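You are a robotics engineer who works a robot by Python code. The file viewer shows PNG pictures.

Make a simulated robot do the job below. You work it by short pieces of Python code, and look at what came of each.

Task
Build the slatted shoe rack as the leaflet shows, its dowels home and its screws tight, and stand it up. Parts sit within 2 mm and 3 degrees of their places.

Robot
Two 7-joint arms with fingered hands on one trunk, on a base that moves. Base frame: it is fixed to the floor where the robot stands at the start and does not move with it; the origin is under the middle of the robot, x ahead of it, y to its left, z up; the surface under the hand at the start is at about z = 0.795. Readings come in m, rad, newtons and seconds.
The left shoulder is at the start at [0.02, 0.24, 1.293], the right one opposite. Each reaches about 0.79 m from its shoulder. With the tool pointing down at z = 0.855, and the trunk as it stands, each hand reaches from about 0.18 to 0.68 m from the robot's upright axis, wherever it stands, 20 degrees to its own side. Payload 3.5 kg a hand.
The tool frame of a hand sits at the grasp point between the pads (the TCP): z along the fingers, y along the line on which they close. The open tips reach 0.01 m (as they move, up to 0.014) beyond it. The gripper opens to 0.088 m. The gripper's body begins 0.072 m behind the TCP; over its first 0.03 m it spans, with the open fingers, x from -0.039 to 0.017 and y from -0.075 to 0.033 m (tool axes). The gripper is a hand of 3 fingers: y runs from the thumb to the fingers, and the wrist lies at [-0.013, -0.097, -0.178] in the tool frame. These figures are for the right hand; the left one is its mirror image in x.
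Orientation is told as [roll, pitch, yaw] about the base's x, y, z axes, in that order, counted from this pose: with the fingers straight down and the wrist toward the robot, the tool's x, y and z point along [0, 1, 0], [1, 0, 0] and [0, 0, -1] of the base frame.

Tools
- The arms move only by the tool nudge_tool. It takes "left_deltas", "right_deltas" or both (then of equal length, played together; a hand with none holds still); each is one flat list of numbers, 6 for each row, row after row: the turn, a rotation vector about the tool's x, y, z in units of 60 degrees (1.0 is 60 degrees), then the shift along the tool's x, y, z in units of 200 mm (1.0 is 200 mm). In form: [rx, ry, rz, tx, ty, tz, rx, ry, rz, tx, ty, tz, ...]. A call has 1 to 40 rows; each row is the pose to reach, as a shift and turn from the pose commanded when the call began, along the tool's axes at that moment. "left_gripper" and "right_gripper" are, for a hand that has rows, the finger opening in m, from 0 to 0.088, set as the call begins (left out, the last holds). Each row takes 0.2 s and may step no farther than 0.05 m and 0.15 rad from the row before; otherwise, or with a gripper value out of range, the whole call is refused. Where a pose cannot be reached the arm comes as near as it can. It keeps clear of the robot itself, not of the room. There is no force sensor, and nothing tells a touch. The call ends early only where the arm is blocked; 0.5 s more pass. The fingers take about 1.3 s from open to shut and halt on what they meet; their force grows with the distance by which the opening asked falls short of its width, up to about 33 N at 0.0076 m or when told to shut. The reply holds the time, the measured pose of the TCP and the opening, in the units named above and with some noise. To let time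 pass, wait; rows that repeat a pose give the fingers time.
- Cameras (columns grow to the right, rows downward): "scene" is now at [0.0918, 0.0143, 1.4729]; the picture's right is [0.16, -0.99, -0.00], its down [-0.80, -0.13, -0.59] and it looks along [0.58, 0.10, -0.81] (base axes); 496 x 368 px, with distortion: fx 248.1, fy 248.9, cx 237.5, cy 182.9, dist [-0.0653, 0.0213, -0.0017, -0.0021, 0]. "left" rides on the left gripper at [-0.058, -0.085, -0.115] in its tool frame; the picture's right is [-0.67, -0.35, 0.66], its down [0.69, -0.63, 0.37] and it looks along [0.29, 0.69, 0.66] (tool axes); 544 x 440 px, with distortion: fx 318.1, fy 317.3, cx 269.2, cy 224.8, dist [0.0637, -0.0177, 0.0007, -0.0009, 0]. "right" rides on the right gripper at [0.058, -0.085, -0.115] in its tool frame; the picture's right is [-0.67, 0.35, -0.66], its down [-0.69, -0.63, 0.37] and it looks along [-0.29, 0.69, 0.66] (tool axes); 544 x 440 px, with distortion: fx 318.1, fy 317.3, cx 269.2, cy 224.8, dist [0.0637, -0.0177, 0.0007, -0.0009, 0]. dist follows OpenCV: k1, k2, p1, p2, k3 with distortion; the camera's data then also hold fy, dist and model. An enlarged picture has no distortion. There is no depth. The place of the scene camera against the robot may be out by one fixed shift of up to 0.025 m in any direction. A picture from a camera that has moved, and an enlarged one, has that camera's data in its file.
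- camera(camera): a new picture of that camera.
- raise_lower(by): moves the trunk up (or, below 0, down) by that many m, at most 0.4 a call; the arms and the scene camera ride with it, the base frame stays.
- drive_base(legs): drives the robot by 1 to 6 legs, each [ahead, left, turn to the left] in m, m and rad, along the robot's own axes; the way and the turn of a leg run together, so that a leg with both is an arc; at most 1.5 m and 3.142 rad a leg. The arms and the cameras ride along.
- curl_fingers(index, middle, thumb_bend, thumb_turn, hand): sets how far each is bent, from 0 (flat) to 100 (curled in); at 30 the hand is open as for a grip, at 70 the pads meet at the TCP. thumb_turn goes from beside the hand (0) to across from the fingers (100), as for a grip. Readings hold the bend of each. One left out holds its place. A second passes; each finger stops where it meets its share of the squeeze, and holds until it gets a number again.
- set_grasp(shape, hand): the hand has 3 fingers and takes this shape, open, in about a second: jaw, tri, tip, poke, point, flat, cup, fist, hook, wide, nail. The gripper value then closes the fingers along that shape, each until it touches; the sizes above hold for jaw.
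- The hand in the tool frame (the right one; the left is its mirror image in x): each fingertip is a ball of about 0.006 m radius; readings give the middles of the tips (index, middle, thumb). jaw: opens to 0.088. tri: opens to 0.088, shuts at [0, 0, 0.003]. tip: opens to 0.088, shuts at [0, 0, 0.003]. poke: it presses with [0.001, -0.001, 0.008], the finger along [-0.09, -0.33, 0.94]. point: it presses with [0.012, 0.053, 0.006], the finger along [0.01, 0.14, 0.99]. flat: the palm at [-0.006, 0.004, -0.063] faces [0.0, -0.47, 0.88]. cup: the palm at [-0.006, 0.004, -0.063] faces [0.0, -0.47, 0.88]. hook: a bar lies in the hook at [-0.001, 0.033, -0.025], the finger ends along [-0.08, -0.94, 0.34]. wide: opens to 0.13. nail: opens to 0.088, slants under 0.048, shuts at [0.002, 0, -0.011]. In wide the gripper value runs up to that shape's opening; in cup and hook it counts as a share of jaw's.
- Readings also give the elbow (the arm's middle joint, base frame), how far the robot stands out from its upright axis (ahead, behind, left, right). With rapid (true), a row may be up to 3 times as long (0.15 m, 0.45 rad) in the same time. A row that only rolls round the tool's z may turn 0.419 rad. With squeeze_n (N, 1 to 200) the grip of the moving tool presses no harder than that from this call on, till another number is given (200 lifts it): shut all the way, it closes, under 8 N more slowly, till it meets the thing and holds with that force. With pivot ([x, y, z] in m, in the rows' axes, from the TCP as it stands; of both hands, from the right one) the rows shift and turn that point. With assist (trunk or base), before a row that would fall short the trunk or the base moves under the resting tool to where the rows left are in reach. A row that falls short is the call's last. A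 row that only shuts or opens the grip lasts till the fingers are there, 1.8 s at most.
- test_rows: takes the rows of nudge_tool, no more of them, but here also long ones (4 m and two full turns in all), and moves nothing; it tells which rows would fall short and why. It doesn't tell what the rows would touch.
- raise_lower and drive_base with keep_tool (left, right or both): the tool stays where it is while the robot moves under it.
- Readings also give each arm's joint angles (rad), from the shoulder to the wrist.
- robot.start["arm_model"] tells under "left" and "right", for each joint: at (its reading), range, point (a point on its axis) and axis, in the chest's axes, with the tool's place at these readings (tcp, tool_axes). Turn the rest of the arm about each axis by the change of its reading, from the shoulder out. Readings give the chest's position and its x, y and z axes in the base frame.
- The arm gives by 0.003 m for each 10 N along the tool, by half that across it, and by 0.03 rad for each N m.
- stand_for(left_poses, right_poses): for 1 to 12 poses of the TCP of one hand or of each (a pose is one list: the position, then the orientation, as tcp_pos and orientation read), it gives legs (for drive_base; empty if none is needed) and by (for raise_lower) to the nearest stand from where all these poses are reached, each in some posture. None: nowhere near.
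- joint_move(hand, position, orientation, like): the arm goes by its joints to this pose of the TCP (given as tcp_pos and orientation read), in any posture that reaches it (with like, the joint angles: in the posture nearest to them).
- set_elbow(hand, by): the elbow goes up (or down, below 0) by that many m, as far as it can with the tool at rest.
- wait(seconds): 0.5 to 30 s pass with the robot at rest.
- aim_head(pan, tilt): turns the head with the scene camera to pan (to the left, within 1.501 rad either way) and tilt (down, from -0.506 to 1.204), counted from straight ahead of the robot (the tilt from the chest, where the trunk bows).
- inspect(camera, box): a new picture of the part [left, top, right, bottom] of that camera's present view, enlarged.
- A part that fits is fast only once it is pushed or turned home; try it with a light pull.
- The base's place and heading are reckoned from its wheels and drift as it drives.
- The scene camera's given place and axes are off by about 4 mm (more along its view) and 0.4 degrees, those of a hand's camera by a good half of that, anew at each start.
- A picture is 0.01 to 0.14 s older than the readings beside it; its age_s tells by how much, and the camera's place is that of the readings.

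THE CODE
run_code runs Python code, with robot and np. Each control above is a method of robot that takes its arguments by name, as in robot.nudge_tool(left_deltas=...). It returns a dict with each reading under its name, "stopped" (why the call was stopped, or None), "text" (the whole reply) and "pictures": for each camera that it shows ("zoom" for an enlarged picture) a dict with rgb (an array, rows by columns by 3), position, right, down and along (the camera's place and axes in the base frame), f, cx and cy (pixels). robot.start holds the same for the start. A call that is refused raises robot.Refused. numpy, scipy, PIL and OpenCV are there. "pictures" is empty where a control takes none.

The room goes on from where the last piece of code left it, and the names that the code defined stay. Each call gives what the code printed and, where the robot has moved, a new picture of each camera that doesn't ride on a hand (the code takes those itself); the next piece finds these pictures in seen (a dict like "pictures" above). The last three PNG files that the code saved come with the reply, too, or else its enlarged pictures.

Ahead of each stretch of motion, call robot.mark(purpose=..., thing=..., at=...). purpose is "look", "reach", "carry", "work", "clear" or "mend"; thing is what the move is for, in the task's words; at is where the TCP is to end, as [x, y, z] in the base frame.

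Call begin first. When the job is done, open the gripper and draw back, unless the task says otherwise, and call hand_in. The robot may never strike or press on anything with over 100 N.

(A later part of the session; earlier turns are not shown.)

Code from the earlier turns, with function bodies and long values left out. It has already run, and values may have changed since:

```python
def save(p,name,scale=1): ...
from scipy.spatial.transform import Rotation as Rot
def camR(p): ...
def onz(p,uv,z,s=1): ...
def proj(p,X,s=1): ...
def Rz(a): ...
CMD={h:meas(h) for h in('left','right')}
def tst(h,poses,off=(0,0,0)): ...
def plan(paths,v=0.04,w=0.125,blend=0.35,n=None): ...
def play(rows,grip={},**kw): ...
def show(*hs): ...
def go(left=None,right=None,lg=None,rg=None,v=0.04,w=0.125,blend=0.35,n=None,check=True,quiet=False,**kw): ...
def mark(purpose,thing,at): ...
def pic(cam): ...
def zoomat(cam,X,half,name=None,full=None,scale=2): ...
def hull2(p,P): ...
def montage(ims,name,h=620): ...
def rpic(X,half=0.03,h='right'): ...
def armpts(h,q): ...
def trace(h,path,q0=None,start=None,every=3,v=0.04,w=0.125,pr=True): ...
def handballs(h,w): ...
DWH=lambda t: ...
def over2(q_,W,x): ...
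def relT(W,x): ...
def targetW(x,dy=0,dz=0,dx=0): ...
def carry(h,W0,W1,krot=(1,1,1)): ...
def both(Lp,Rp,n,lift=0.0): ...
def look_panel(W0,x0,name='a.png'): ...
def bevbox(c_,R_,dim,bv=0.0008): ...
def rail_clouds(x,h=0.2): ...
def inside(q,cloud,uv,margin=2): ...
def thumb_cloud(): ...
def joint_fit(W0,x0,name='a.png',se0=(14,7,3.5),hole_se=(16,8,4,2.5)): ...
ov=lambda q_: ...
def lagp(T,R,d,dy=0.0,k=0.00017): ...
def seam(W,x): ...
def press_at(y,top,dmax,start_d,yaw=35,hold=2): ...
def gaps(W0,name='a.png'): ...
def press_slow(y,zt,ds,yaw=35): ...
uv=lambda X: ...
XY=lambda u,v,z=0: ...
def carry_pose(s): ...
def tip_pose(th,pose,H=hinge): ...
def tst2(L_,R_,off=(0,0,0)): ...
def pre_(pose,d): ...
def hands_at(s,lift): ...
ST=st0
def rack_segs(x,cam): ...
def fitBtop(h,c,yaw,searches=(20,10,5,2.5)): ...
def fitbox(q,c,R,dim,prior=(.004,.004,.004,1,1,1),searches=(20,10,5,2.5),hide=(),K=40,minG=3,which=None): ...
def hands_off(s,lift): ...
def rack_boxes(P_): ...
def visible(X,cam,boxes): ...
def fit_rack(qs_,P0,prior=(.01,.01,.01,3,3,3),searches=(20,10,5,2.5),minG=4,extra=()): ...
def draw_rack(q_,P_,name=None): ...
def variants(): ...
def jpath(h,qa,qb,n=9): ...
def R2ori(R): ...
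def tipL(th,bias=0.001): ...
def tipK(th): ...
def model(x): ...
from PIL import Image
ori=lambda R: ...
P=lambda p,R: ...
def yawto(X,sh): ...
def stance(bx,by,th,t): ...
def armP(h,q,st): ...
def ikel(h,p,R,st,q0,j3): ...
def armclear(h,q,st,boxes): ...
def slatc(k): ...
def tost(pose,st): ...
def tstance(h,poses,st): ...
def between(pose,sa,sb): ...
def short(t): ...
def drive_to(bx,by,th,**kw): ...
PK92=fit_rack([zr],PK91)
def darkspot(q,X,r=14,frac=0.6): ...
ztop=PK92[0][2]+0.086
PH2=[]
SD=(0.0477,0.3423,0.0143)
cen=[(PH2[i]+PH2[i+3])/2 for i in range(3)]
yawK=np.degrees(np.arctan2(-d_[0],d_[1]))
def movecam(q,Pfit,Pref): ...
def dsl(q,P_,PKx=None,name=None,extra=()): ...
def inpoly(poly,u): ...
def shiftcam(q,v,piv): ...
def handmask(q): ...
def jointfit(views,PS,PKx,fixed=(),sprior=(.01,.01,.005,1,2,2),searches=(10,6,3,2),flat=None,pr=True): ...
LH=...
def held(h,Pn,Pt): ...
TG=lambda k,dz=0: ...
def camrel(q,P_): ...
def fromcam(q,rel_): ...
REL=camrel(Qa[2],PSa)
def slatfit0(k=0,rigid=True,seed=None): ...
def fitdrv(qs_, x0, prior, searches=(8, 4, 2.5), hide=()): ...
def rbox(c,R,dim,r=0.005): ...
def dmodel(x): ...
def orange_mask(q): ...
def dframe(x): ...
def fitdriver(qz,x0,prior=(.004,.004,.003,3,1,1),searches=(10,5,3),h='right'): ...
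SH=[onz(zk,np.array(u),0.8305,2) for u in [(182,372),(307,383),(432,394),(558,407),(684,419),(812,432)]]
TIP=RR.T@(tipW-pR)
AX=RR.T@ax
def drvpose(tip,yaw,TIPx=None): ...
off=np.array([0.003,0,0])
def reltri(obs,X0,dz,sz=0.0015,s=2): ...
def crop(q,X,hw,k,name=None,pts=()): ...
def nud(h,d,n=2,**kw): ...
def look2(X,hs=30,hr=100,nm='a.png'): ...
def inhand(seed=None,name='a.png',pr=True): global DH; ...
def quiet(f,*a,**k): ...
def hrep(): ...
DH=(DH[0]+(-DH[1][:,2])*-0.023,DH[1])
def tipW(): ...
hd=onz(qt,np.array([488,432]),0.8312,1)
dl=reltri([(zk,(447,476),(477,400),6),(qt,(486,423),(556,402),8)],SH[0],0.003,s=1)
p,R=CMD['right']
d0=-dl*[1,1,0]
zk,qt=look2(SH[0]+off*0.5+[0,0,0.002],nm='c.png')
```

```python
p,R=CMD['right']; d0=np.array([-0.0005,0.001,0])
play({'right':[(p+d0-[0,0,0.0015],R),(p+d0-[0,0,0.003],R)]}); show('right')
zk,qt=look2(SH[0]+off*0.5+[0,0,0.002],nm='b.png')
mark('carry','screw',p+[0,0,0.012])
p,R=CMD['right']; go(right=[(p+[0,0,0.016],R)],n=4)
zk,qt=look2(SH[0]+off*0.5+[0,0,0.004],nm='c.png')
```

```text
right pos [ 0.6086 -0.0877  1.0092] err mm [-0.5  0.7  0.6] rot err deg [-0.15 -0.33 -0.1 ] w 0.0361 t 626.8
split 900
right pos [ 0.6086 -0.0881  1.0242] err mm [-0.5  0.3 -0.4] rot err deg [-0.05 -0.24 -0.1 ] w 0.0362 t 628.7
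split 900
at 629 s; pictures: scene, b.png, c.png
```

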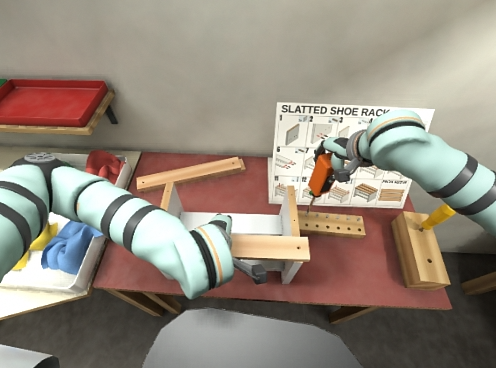

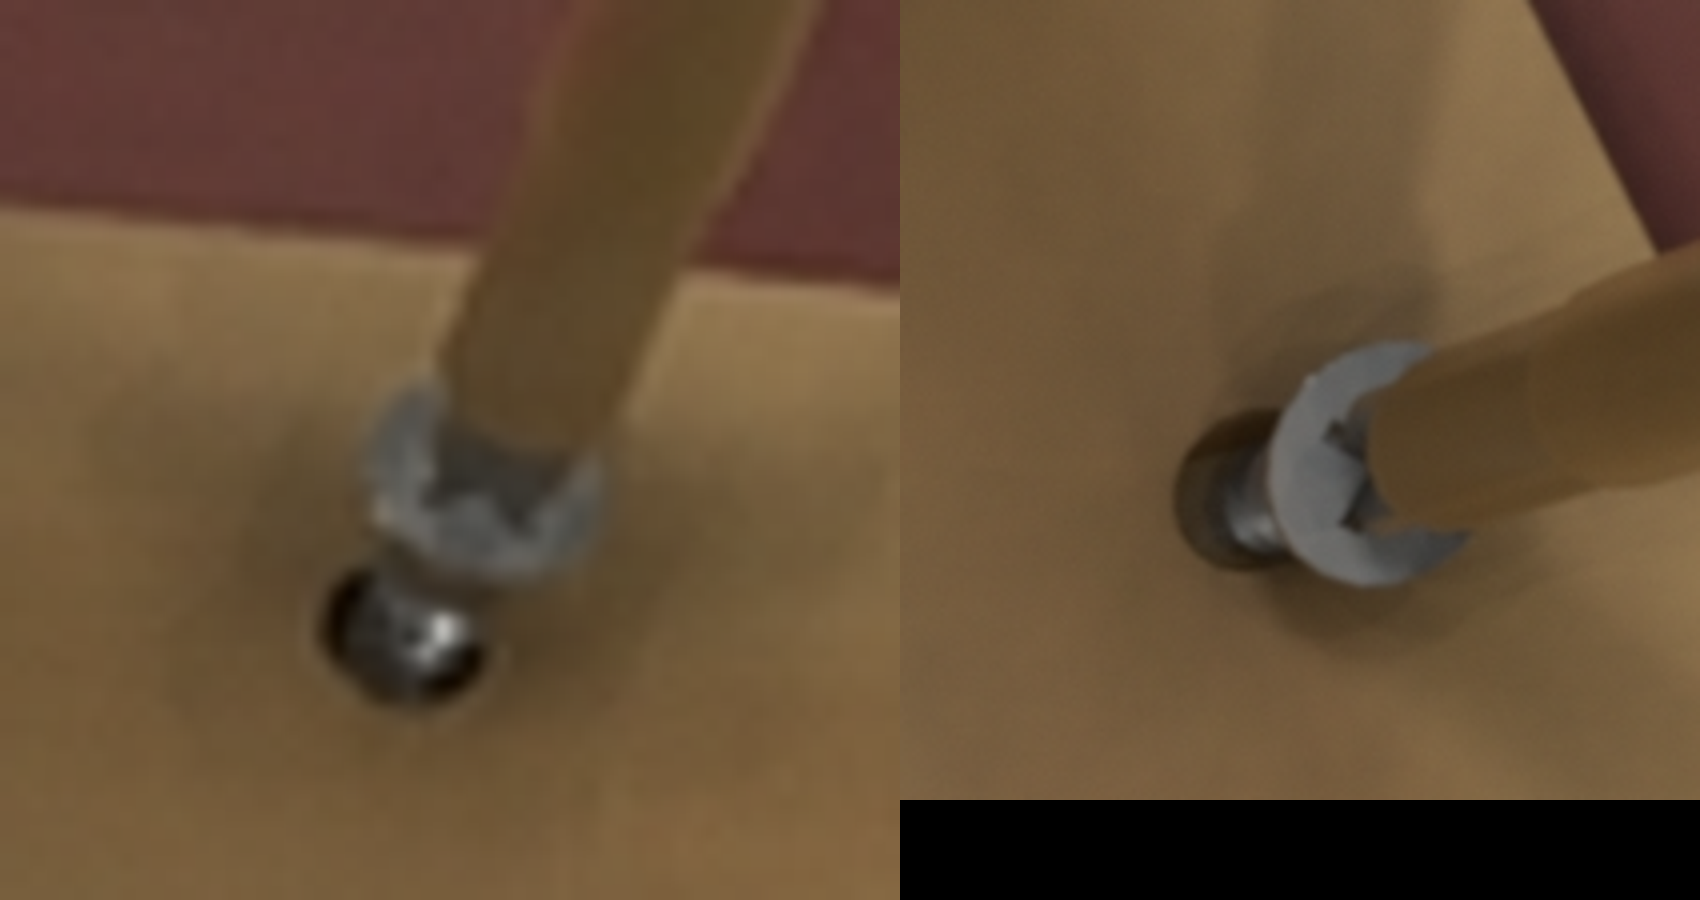

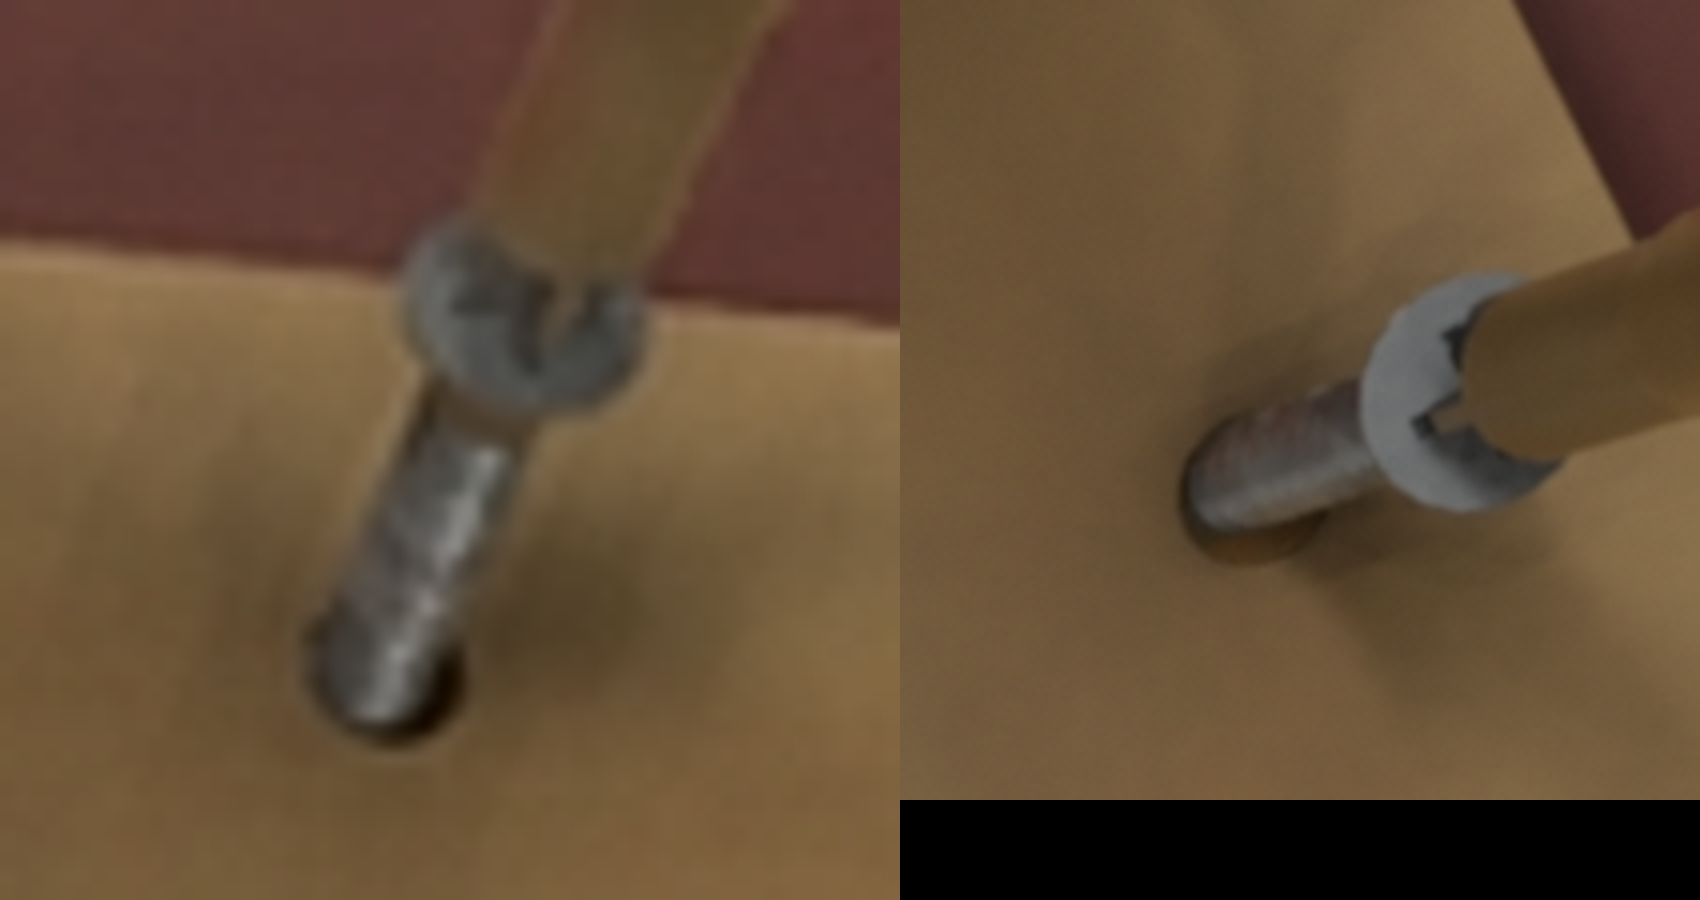

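```python
def setTip():
    global TIP,AX
    AX=-DH[1][:,2]; TIP=DH[0]+AX*0.2235
quiet(inhand); hrep(); setTip()
p,R=CMD['right']; SLEN=0.028
def scr(X,yaw): return drvpose(np.array(X)+[0,0,SLEN],yaw)
offR=np.array([0.004,0,0])
HB=np.r_[PH2[3][:2],0.981]
path=[(p+[0,0,0.05],R),scr([0.575,-0.095,0.95],25),scr([0.50,-0.055,1.012],50),scr(HB+offR+[0,0,0.015],60)]
qe,rows=trace('right',path,every=4,v=0.03)
print(tst('right',rows[:40]))
```

```text
628.7 top [ -4.   -1.6 -40.8] axis deg [1.1 0.1] yaw -0.44 tip [  0.2  -1.2 182.7]
0 [ 0.609 -0.088  1.034] [ 0.83  0.78 -0.82  1.93  1.21 -1.51  1.09] elbow [ 0.32 -0.33  1.16] 
4 [ 0.584 -0.09   1.137] [ 0.99  0.92 -0.72  2.07  1.55 -1.65  1.08] elbow [ 0.33 -0.35  1.23] 
8 [ 0.507 -0.055  1.214] [ 1.1   1.01 -0.6   2.24  1.98 -1.67  0.85] elbow [ 0.33 -0.36  1.27] 
12 [ 0.448 -0.002  1.207] [ 1.15  0.93 -0.64  2.39  2.01 -1.66  0.87] elbow [ 0.35 -0.35  1.27] 
max joint step 0.11
every row is in reach
at 629 s; pictures: scene, a.png
```

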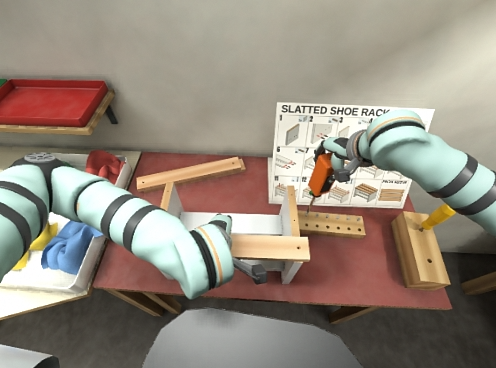

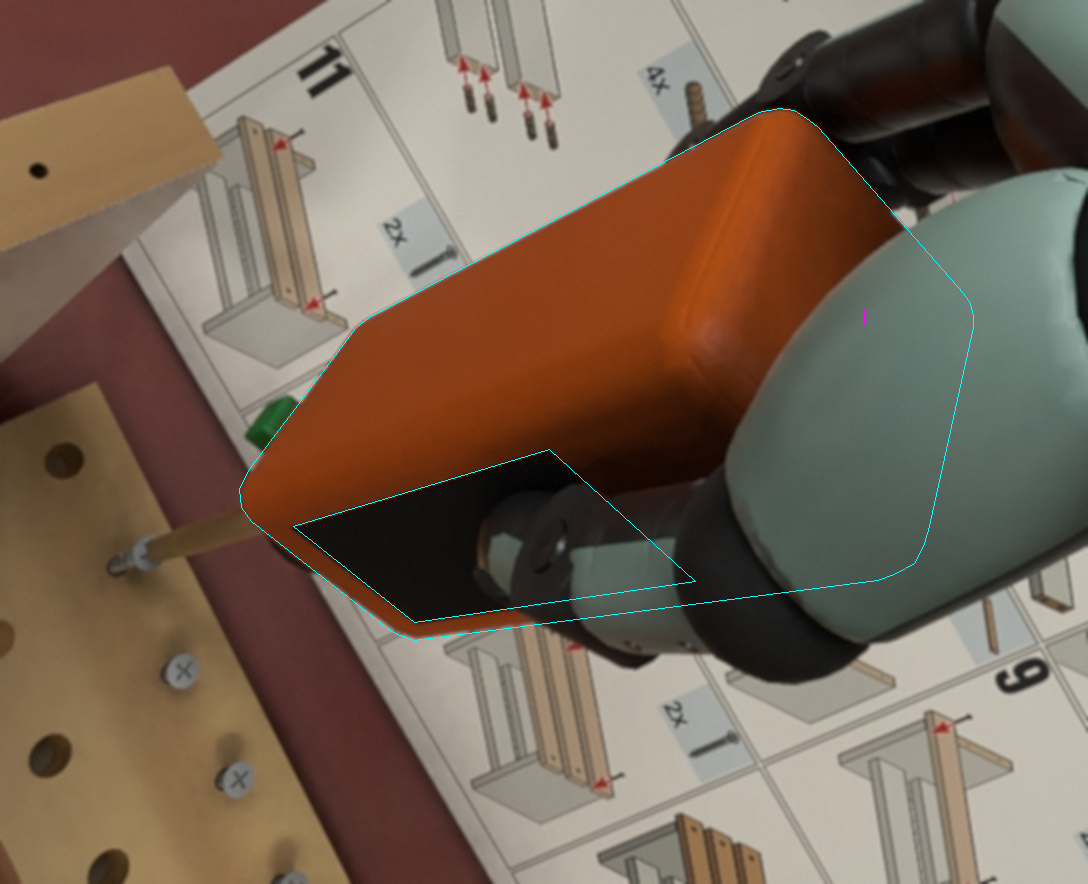

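```python
path=[(p+[0,0,0.05],R),scr([0.575,-0.095,0.955],25),scr([0.50,-0.055,1.015],50),scr(HB+offR+[0,0,0.02],60)]
mark('carry','screw',path[-1][0]-[0,0,0.03])
go(right=path,v=0.028); print(np.round(ST['right_joint angles'],2))
quiet(inhand); hrep()
zk=zoomat('scene',HB+[0,0,0.02],0.03,'b.png'); qt=rpic(HB+[0,0,0.02],0.03); save(qt,'c.png',2)
```

```text
right pos [ 0.448  -0.0006  1.2128] err mm [0.1 1.3 1.1] rot err deg [-0.23 -0.26  0.11] w 0.0362 t 632.5
[ 1.17  0.92 -0.64  2.39  2.03 -1.67  0.89]
632.5 top [ -4.9  -1.2 -40. ] axis deg [ 2.2  -0.05] yaw -0.93 tip [  3.7  -1.4 183.4]
at 633 s; pictures: scene, a.png, b.png, c.png
```

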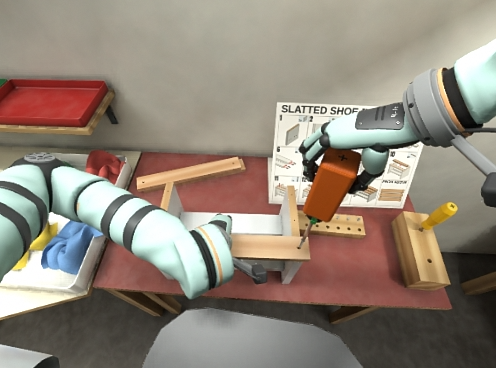

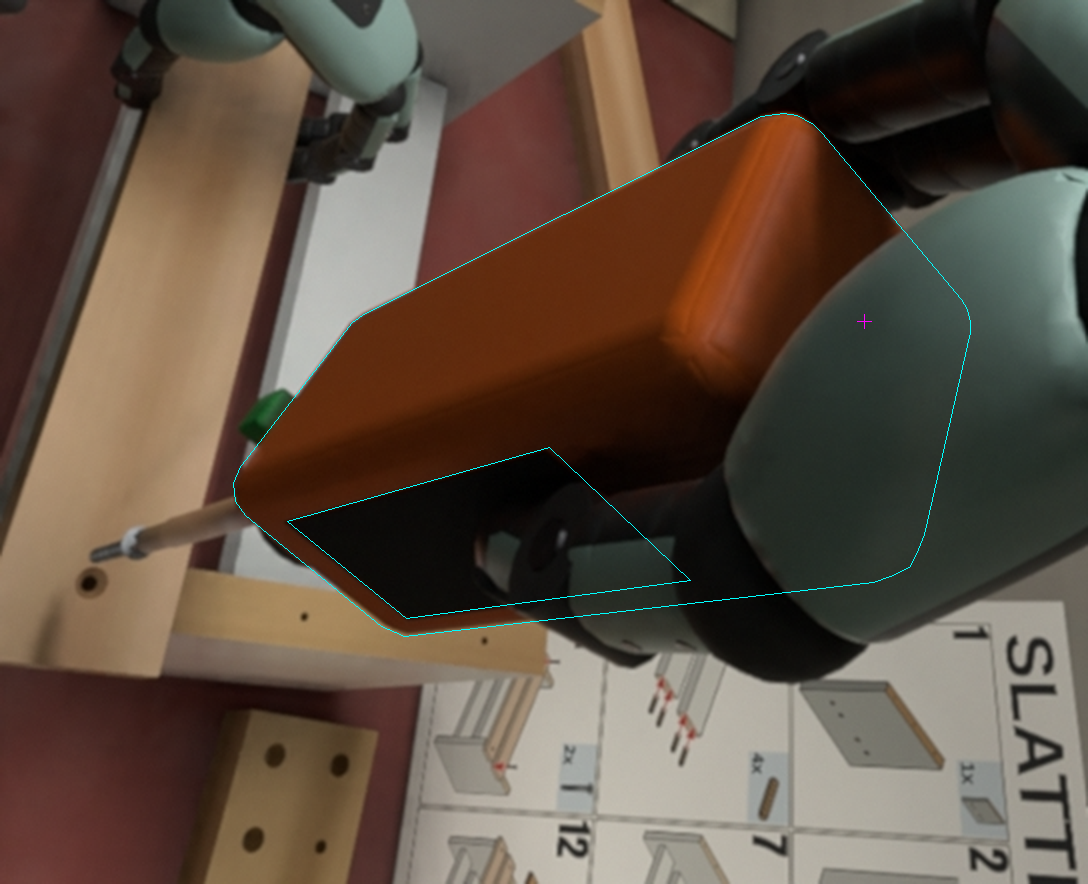

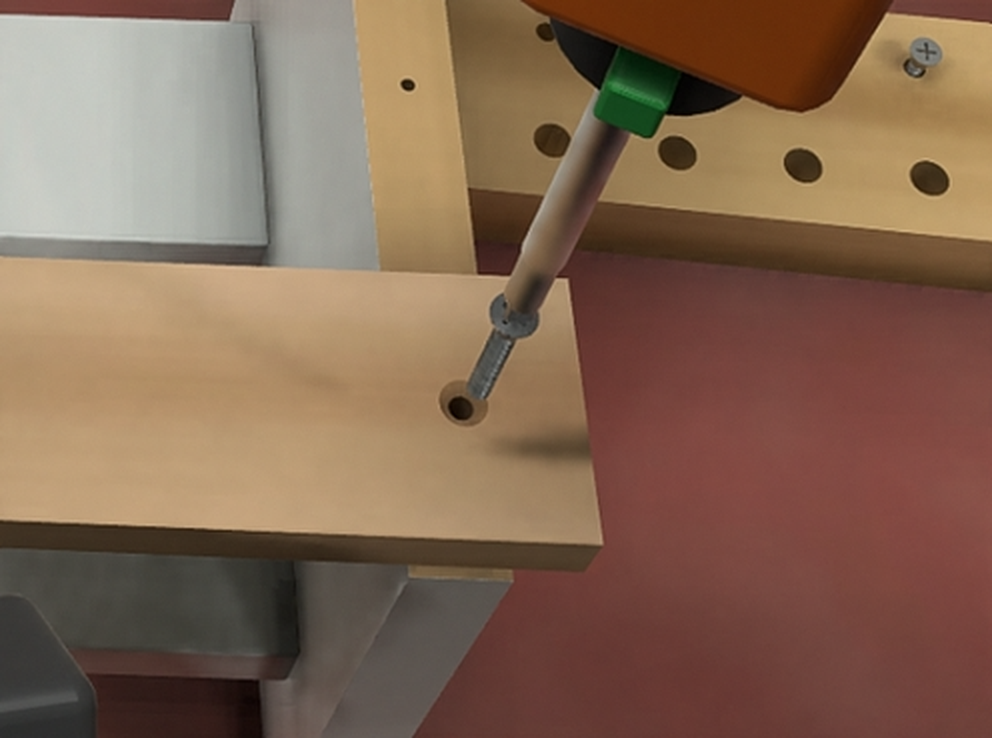

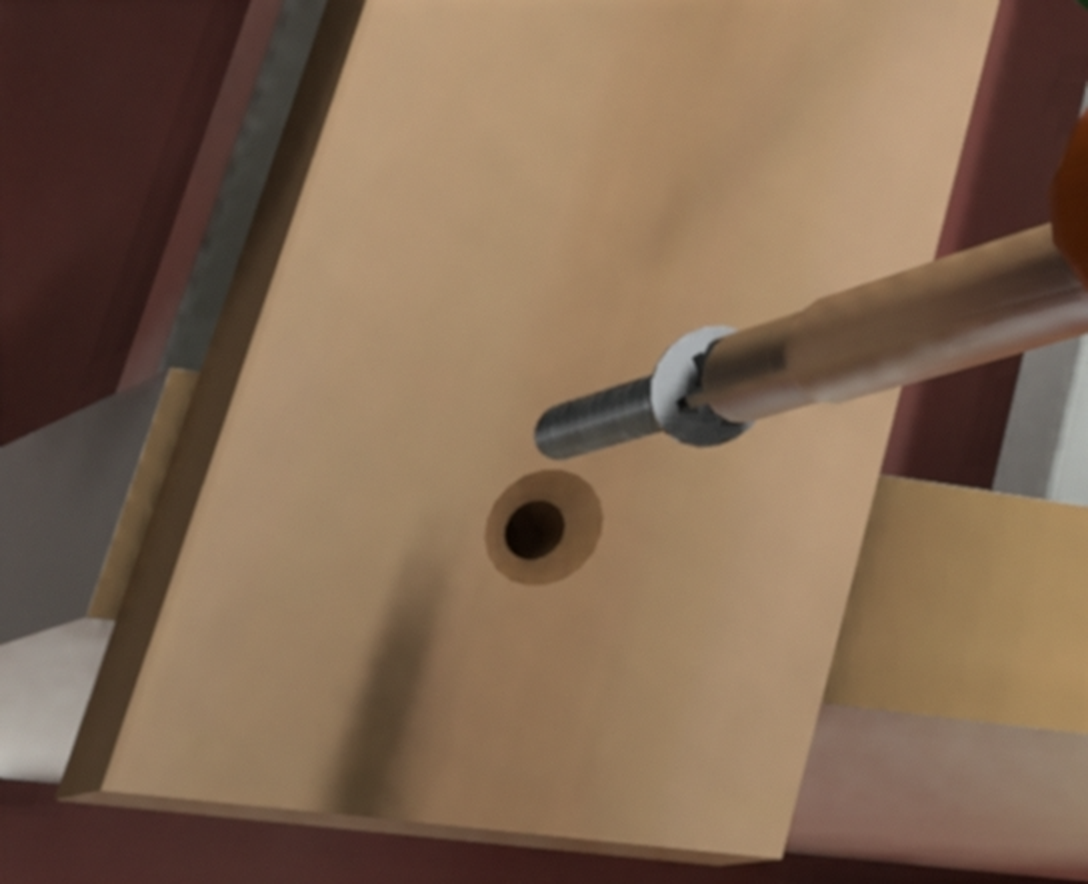

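```python
def drvpolys(q,off=(0,0,0),m=0.005):
    p,R=CMD['right']; c_=p+R@DH[0]-np.array(off); R_=R@DH[1]; a=-R_[:,2]
    body=rbox(c_+a*0.06,R_,(0.0425+2*m+0.01,0.0425+2*m+0.01,0.14),0.004); bit=rbox(c_+a*0.19,R_,(0.008+2*m,0.008+2*m,0.14),0.003)
    return [hull2(q,B) for B in (body,bit) if ((B-q['position'])@q['along']).min()>0.02]
def handpolys(q,h,m=0.004):
    p,R=CMD[h]; B=handballs(h,ST[h+'_grip_width']+0.004); out=[]
    Pn=armpts(h,np.array(ST[h+'_joint angles'])); W=[np.r_[p+R@b[:3],b[3]] for b in B]+[np.r_[Pn[3]*(1-t)+Pn[5]*t,0.045] for t in np.linspace(0,1,12)]+[np.r_[p+R@np.array([0.03*(1 if h=='right' else -1),-0.085,-0.12]),0.02]]
    for b in W:
        d=(b[:3]-q['position'])@q['along']
        if d<b[3]+0.02: continue
        t=np.linspace(0,2*np.pi,12,endpoint=False); v=b[:3]-q['position']; e1=np.cross(v,[0.1,0.2,1]); e1/=np.linalg.norm(e1); e2=np.cross(v,e1); e2/=np.linalg.norm(e2)
        U=proj(q,b[:3]+(b[3]+m)*(np.cos(t)[:,None]*e1+np.sin(t)[:,None]*e2))
        if np.isfinite(U).all() and np.abs(U).max()<5000: out.append(U)
    return out
def vis_holes(q,polys,boxes,r=10):
    H,W=q['rgb'].shape[:2]; out=[]
    for X in PH2:
        u=proj(q,X)[0]
        if (X-q['position'])@q['along']<0.02 or not(r<u[0]<W-r and r<u[1]<H-r) or any(inpoly(pl,u) for pl in polys) or not visible(X+[0,0,0.001],q['position'],boxes): continue
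        c,n=darkspot(q,X,r=r)
        if n<120 and np.linalg.norm(c-u)<r: out.append((X,c))
    return out
CAMOFF={'l':np.array([-0.0035,0,0.0015,0,-0.1,0]),'r':np.array([-0.003,0,0,0,0,0])}
FIXED=[]
def slatfit(k,seed,rigid=False,right=None,left=True,extra_scene=(),searches=(7,4,2.5,2),sprior=(.01,.01,.0005,.05,.2,2),show_=(0,1,2)):
    V=[]; BXa=rack_boxes(PK92)+FIXED+[(seed[0],seed[1],SD)]
    for X,hf,r in [(PH2[3+k]+[0.02,0.03,0],0.11,12),([0.52,0.14,0.97],0.2,7)]+list(extra_scene):
        q=zoomat('scene',X,hf); pl=drvpolys(q,offR)+handpolys(q,'left')+handpolys(q,'right'); V.append(dict(q=q,g='s',cprior=(.0005,.0005,.0005,.05,.05,.05),poly=pl,holes=vis_holes(q,pl,BXa,r)))
    il=None
    if left:
        q=pic('left'); q=shiftcam(q,CAMOFF['l'],q['position']); pl=[LH]+drvpolys(q,offR)+([np.array([(440,560),(820,190),(850,215),(470,585)])/2] if rigid else []); il=len(V)
        V.append(dict(q=q,g='l',cprior=(.003,.003,.003,.4,.4,.4),poly=pl,holes=vis_holes(q,pl,BXa,5)))
    if right is not None:
        q=rpic(right,0.11); pl=drvpolys(q,m=0.003); q=shiftcam(q,CAMOFF['r'],q['position']); pl+=handpolys(q,'left')
        V.append(dict(q=q,g='r',cprior=(.003,.003,.003,.4,.4,.4),poly=pl,holes=vis_holes(q,pl,BXa,10)))
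    P_,Q=jointfit(V,seed,PK92,fixed=FIXED,searches=searches,sprior=sprior,rigid=(il,REL) if rigid else None)
    print('holes used',[len(v['holes']) for v in V])
    E=[(P_[0]+P_[1]@[0,s*0.14975,-0.00715]-PH2[i]) for s,i in((1,k),(-1,3+k))]; print('A err mm',np.round(E[0]*1000,1),'B err mm',np.round(E[1]*1000,1))
    for nm,i in zip('abc',show_):
        if i<len(Q): dsl(Q[i],P_,name=nm+'.png',extra=FIXED)
    return P_,Q
PSf,Q=slatfit(0,TG(0),right=HB+[0.03,0.02,0],show_=(0,2,3))
```

```text
inl 1036 / 1062 slat [0.4597 0.1445 0.9743] rot [-0.02 -0.8  -0.39] {'l': [-2.95, -0.28, 0.31, -0.01, 0.1, -0.48], 'r': [-3.77, 5.41, -0.45, -0.39, -0.0, -0.5], 's': [-0.69, 0.31, -1.01, -0.0, -0.01, -0.33]}
holes used [0, 2, 1, 0]
A err mm [1.  0.2 0.7] B err mm [-0.8  0.3  0.4]
at 633 s; pictures: a.png, b.png, c.png
```

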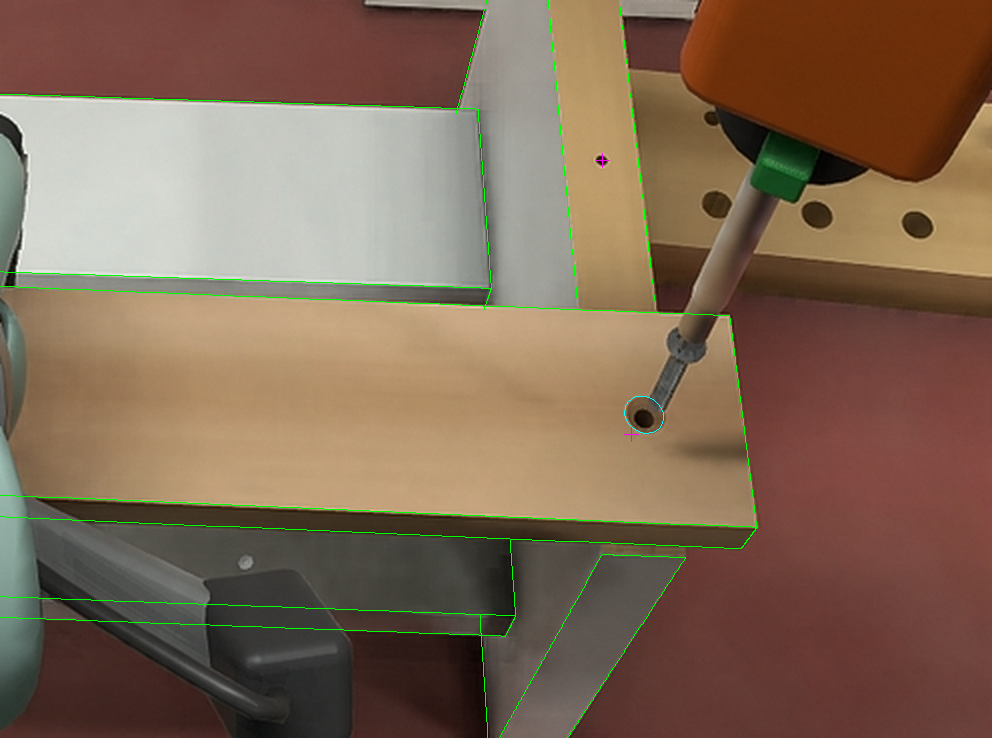

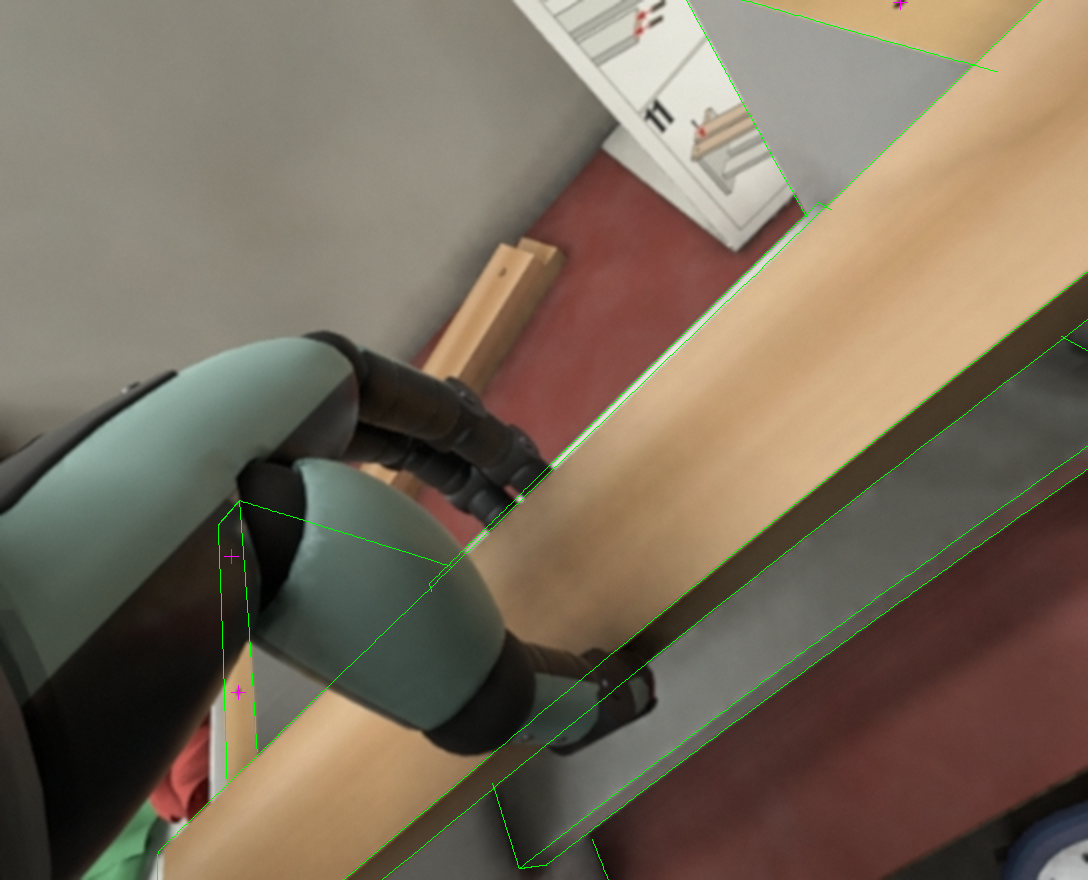

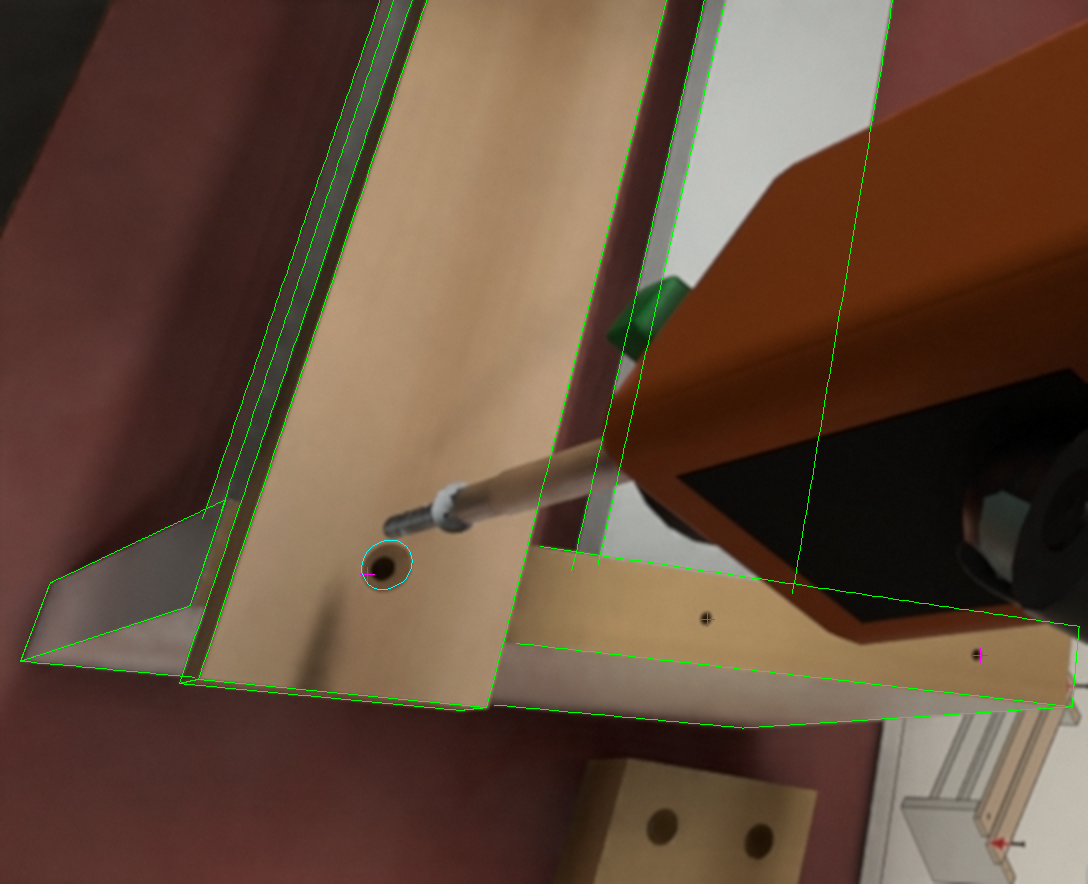

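```python
dl=reltri([(zk,(463.5,403),(478,390),1),(qt,(544,527),(556,433),2)],HB,0.018,sz=0.01)
dh=reltri([(zk,(463.5,403),(514,315),1),(qt,(544,527),(709,386),2)],HB,0.048,sz=0.01)
print('screw vector',np.round((dh-dl)*1000,1)); p,R=CMD['right']; print('bit axis world',np.round(np.degrees(R@(-DH[1][:,2]))[:2],2))
c1=crop(zk,HB+[0,0,0.02],45,9); c2=crop(qt,HB+[0,0,0.02]+offR,80,5); montage([Image.fromarray(c1['rgb']),Image.fromarray(c2['rgb'])],'a.png',800)
```

```text
delta mm [-7.17  3.75 24.1 ] res [ 0.2  0.9  0.7 -0.   0.6]
delta mm [-6.23  3.65 52.85] res [ 0.3  1.2  1.  -0.   0.5]
screw vector [ 0.9 -0.1 28.8]
bit axis world [-1.03  0.42]
at 633 s; pictures: a.png
```

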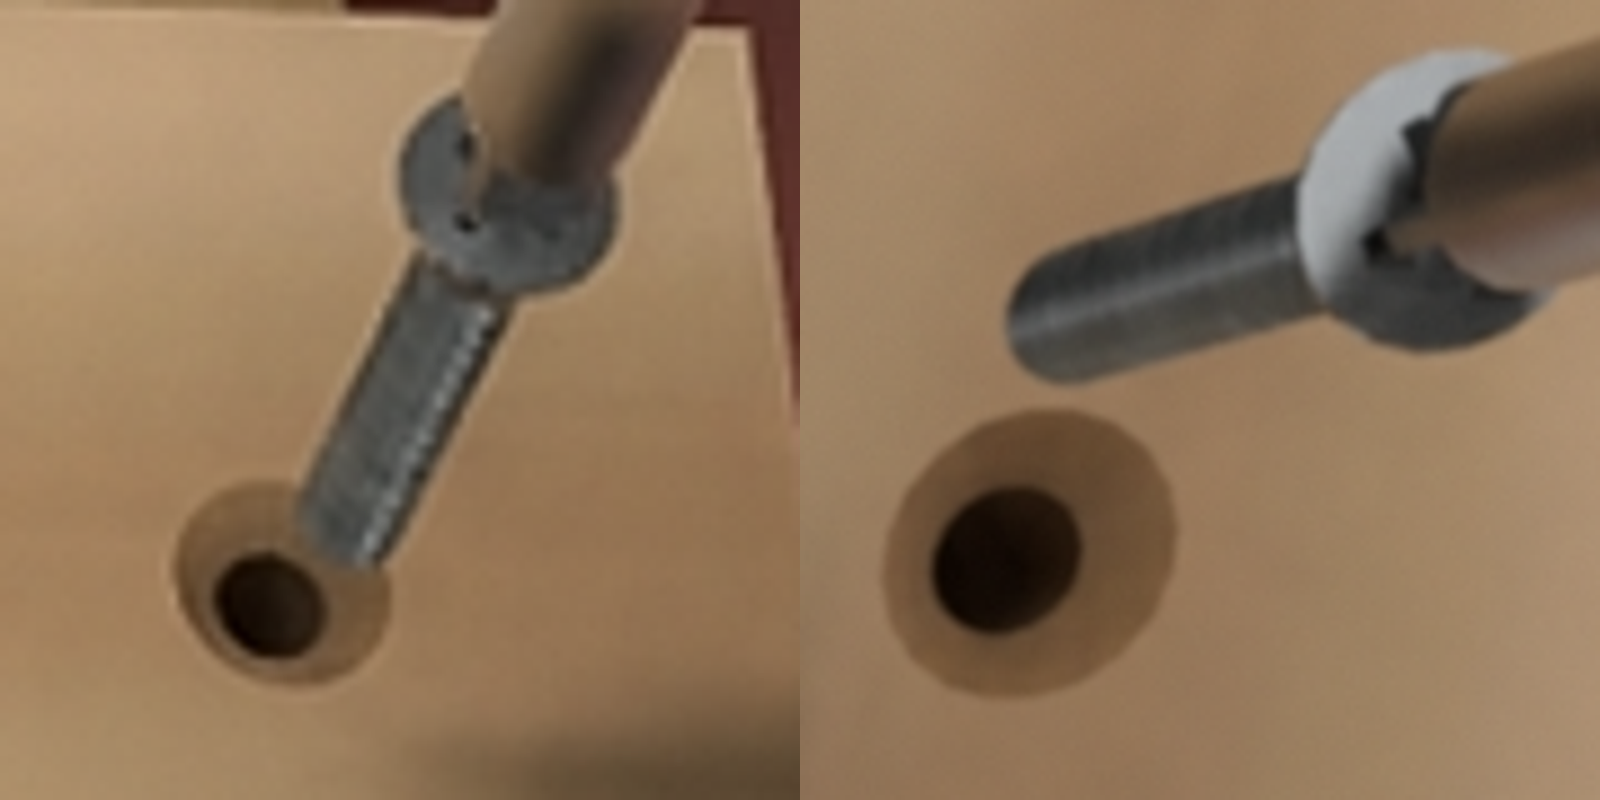

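```python
def aimtip(d,L=0.0263,yaw=None):
    """pose that moves the point L beyond the bit's tip by d and sets the bit upright"""
    p,R=CMD['right']; a=-DH[1][:,2]; t=DH[0]+a*(0.2235+L); X=p+R@t+np.array(d); v=np.cross(R@a,[0,0,-1.]); R2=Rot.from_rotvec(v).as_matrix()@R
    return (X-R2@t,R2)
gR=aimtip(-dl*[1,1,0]+[0.0008,-0.0003,-0.0175])
pl_,Rl_=CMD['left']; c0=PSf[0]; M=Rz(0.42); gL=(c0+M@(pl_-c0)+[-0.0001,-0.0003,0],M@Rl_)
up=lambda ps,dz:(ps[0]+[0,0,dz],ps[1])
rowsR=plan({'right':[gR]},n=4)['right']
play({'right':rowsR,'left':[up(CMD['left'],0.001),up(gL,0.002),up(gL,0.001),gL]}); show('left','right')
PSf,Q=slatfit(0,TG(0),right=HB+[0.03,0.02,0],show_=())
quiet(inhand); hrep(); zk,qt=look2(HB+[0.001,0,0.005],hs=40,nm='c.png')
```

```text
left pos [0.4652 0.1432 0.9763] err mm [ 1.1 -0.   1.6] rot err deg [ 0.08 -0.17 -0.02] w 0.0429 t 633.6
right pos [ 0.4514 -0.0027  1.1941] err mm [-0.7  1.7 -0. ] rot err deg [-0.26  0.11 -0.01] w 0.0362 t 633.6
inl 902 / 953 slat [0.4596 0.1436 0.9739] rot [-0.01 -0.84  0.38] {'l': [-1.35, -0.25, -0.94, 0.11, 0.07, -0.37], 'r': [-0.52, 2.99, 20.02, -0.27, 0.62, -0.19], 's': [-0.71, 0.22, -0.96, 0.0, -0.01, -0.32]}
holes used [0, 2, 0, 0]
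A err mm [-1.  -0.6  0.4] B err mm [ 1.1 -0.8  0. ]
633.6 top [ -5.1  -1.1 -39.9] axis deg [ 2.56 -0.06] yaw -0.83 tip [  4.8  -1.4 183.4]
split 880
at 634 s; pictures: scene, a.png, c.png
```

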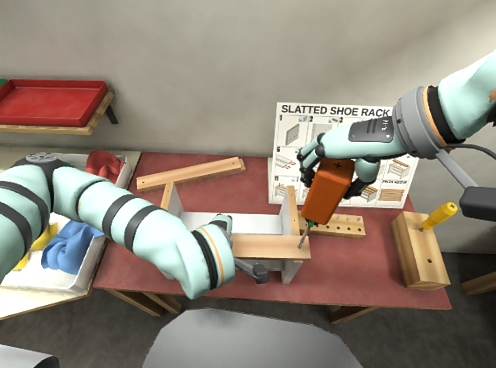

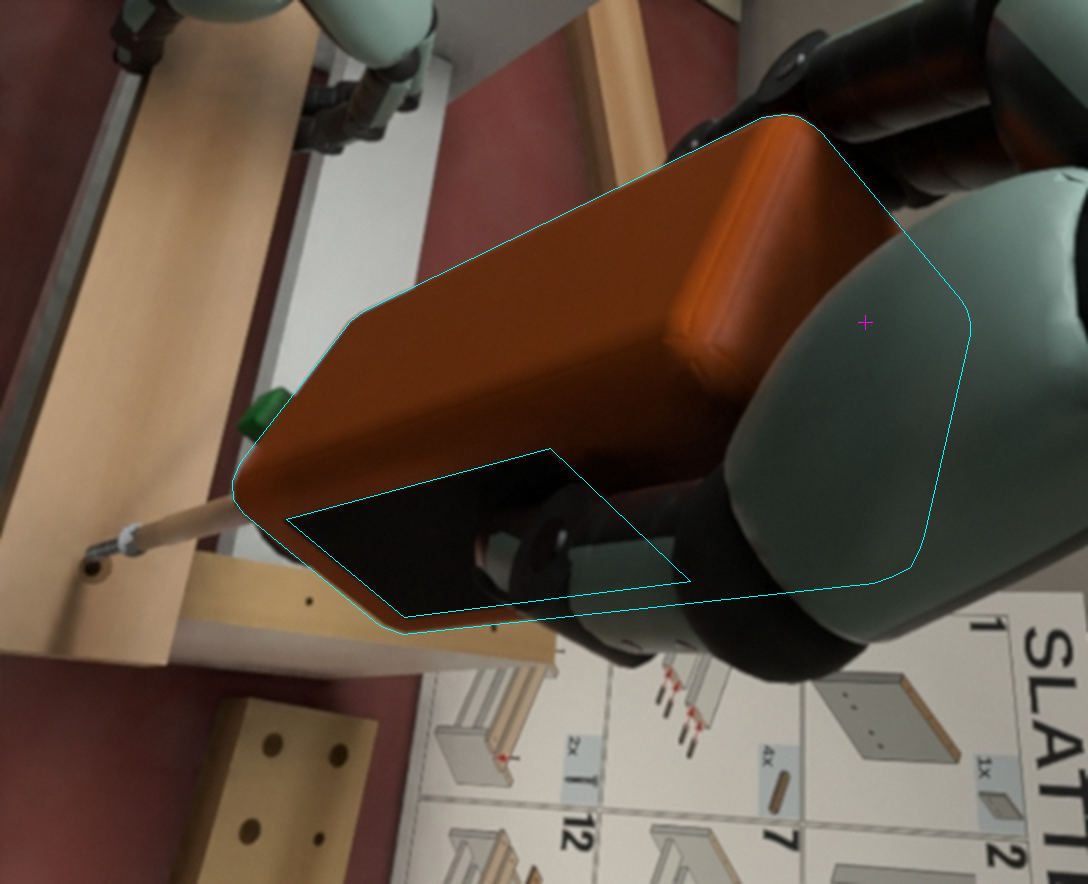

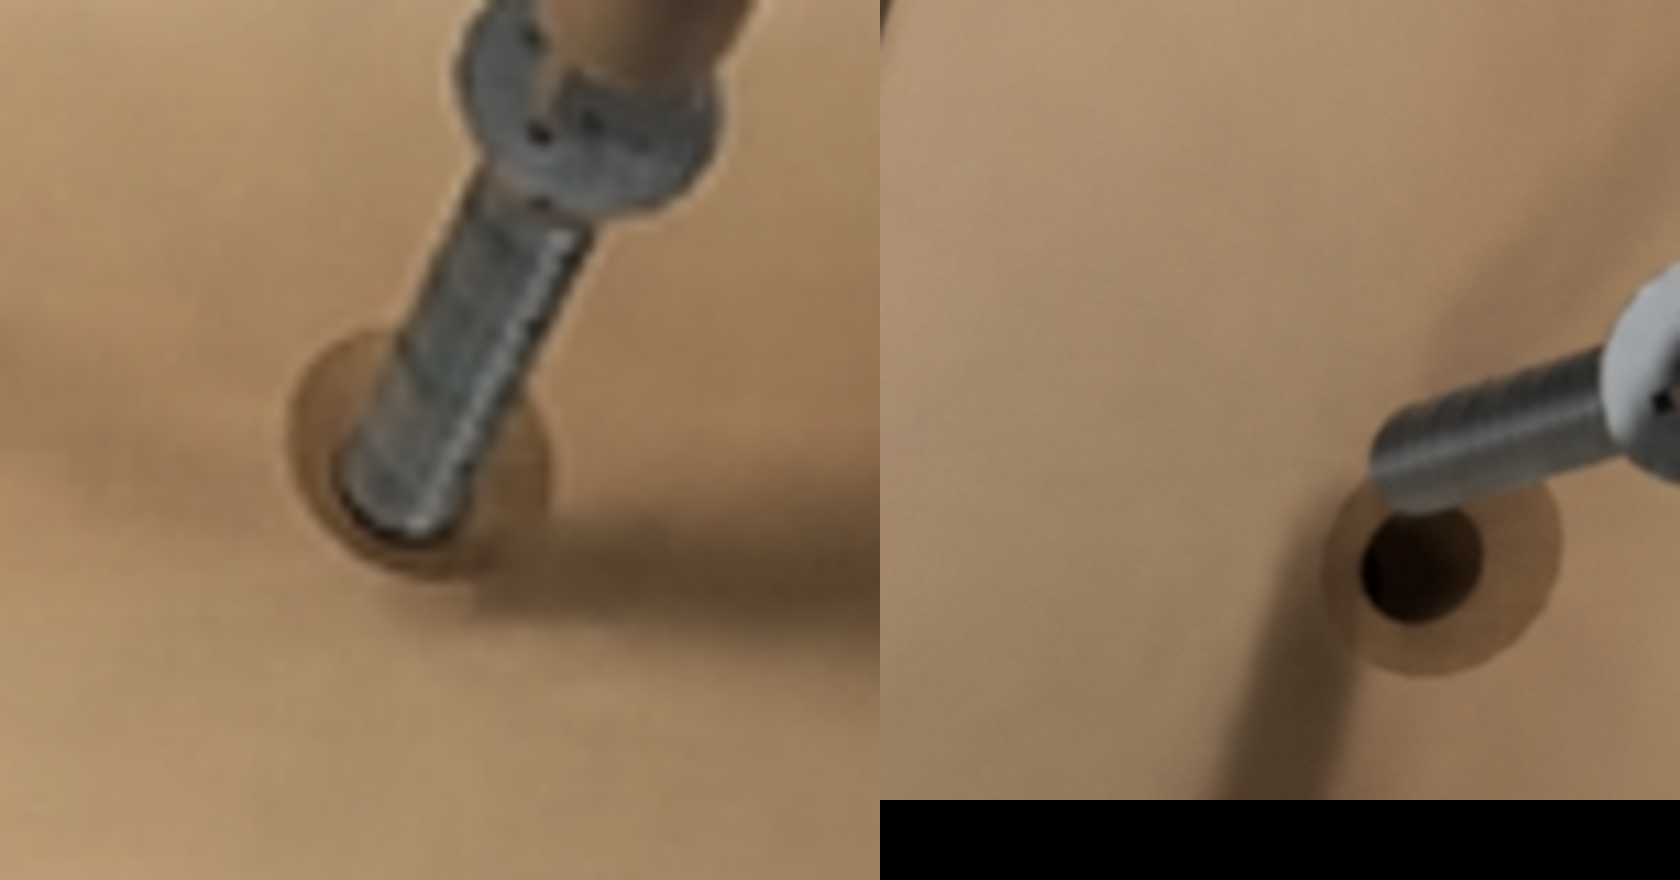

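```python
def rebase(qraw,qfit):
    """move the rack model so that the raw camera sees it as the fitted one does"""
    global PK92,PH2,cen,yawK,ztop,FIXED
    M=camR(qraw)@camR(qfit).T; M=Rz(np.degrees(Rot.from_matrix(M).as_rotvec()[2])); c=np.mean(PH2,0); c2=qraw['position']+camR(qraw)@camR(qfit).T@(c-qfit['position']); c2[2]=c[2]
    T=lambda X:c2+M@(X-c); PK92=(T(PK92[0]),M@PK92[1]); PH2=[T(X) for X in PH2]; FIXED=[(T(b[0]),M@b[1],b[2]) for b in FIXED]
    cen=[(PH2[i]+PH2[i+3])/2 for i in range(3)]; d_=sum(PH2[:3])-sum(PH2[3:]); yawK=np.degrees(np.arctan2(-d_[0],d_[1])); print('rack moved',np.round((c2-c)*1000,1),'yaw',round(yawK,2))
rebase(zoomat('scene',[0.52,0.14,0.97],0.2),Q[1])
CAMOFF['r']=np.array([-0.005,0.004,0,-0.3,0,-0.2]); CAMOFF['l']=np.array([-0.004,0,0.001,0,0,-0.1])
PSf,Q=slatfit(0,TG(0),right=HB+[0.03,0.02,0],show_=(0,2,3),searches=(6,3,2,2))
```

```text
rack moved [0.6 1.2 0. ] yaw -4.91
inl 1032 / 1064 slat [0.4599 0.1447 0.9746] rot [-0.02 -0.76  0.36] {'l': [0.06, 0.23, -0.33, 0.1, -0.01, 0.04], 'r': [-0.46, 2.9, 0.19, -0.12, 0.23, 0.02], 's': [-0.15, 0.12, -1.0, -0.01, -0.02, -0.01]}
holes used [0, 2, 0, 0]
A err mm [-1.3 -0.3  0.9] B err mm [ 0.8 -0.5  0.7]
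at 634 s; pictures: a.png, b.png, c.png
```

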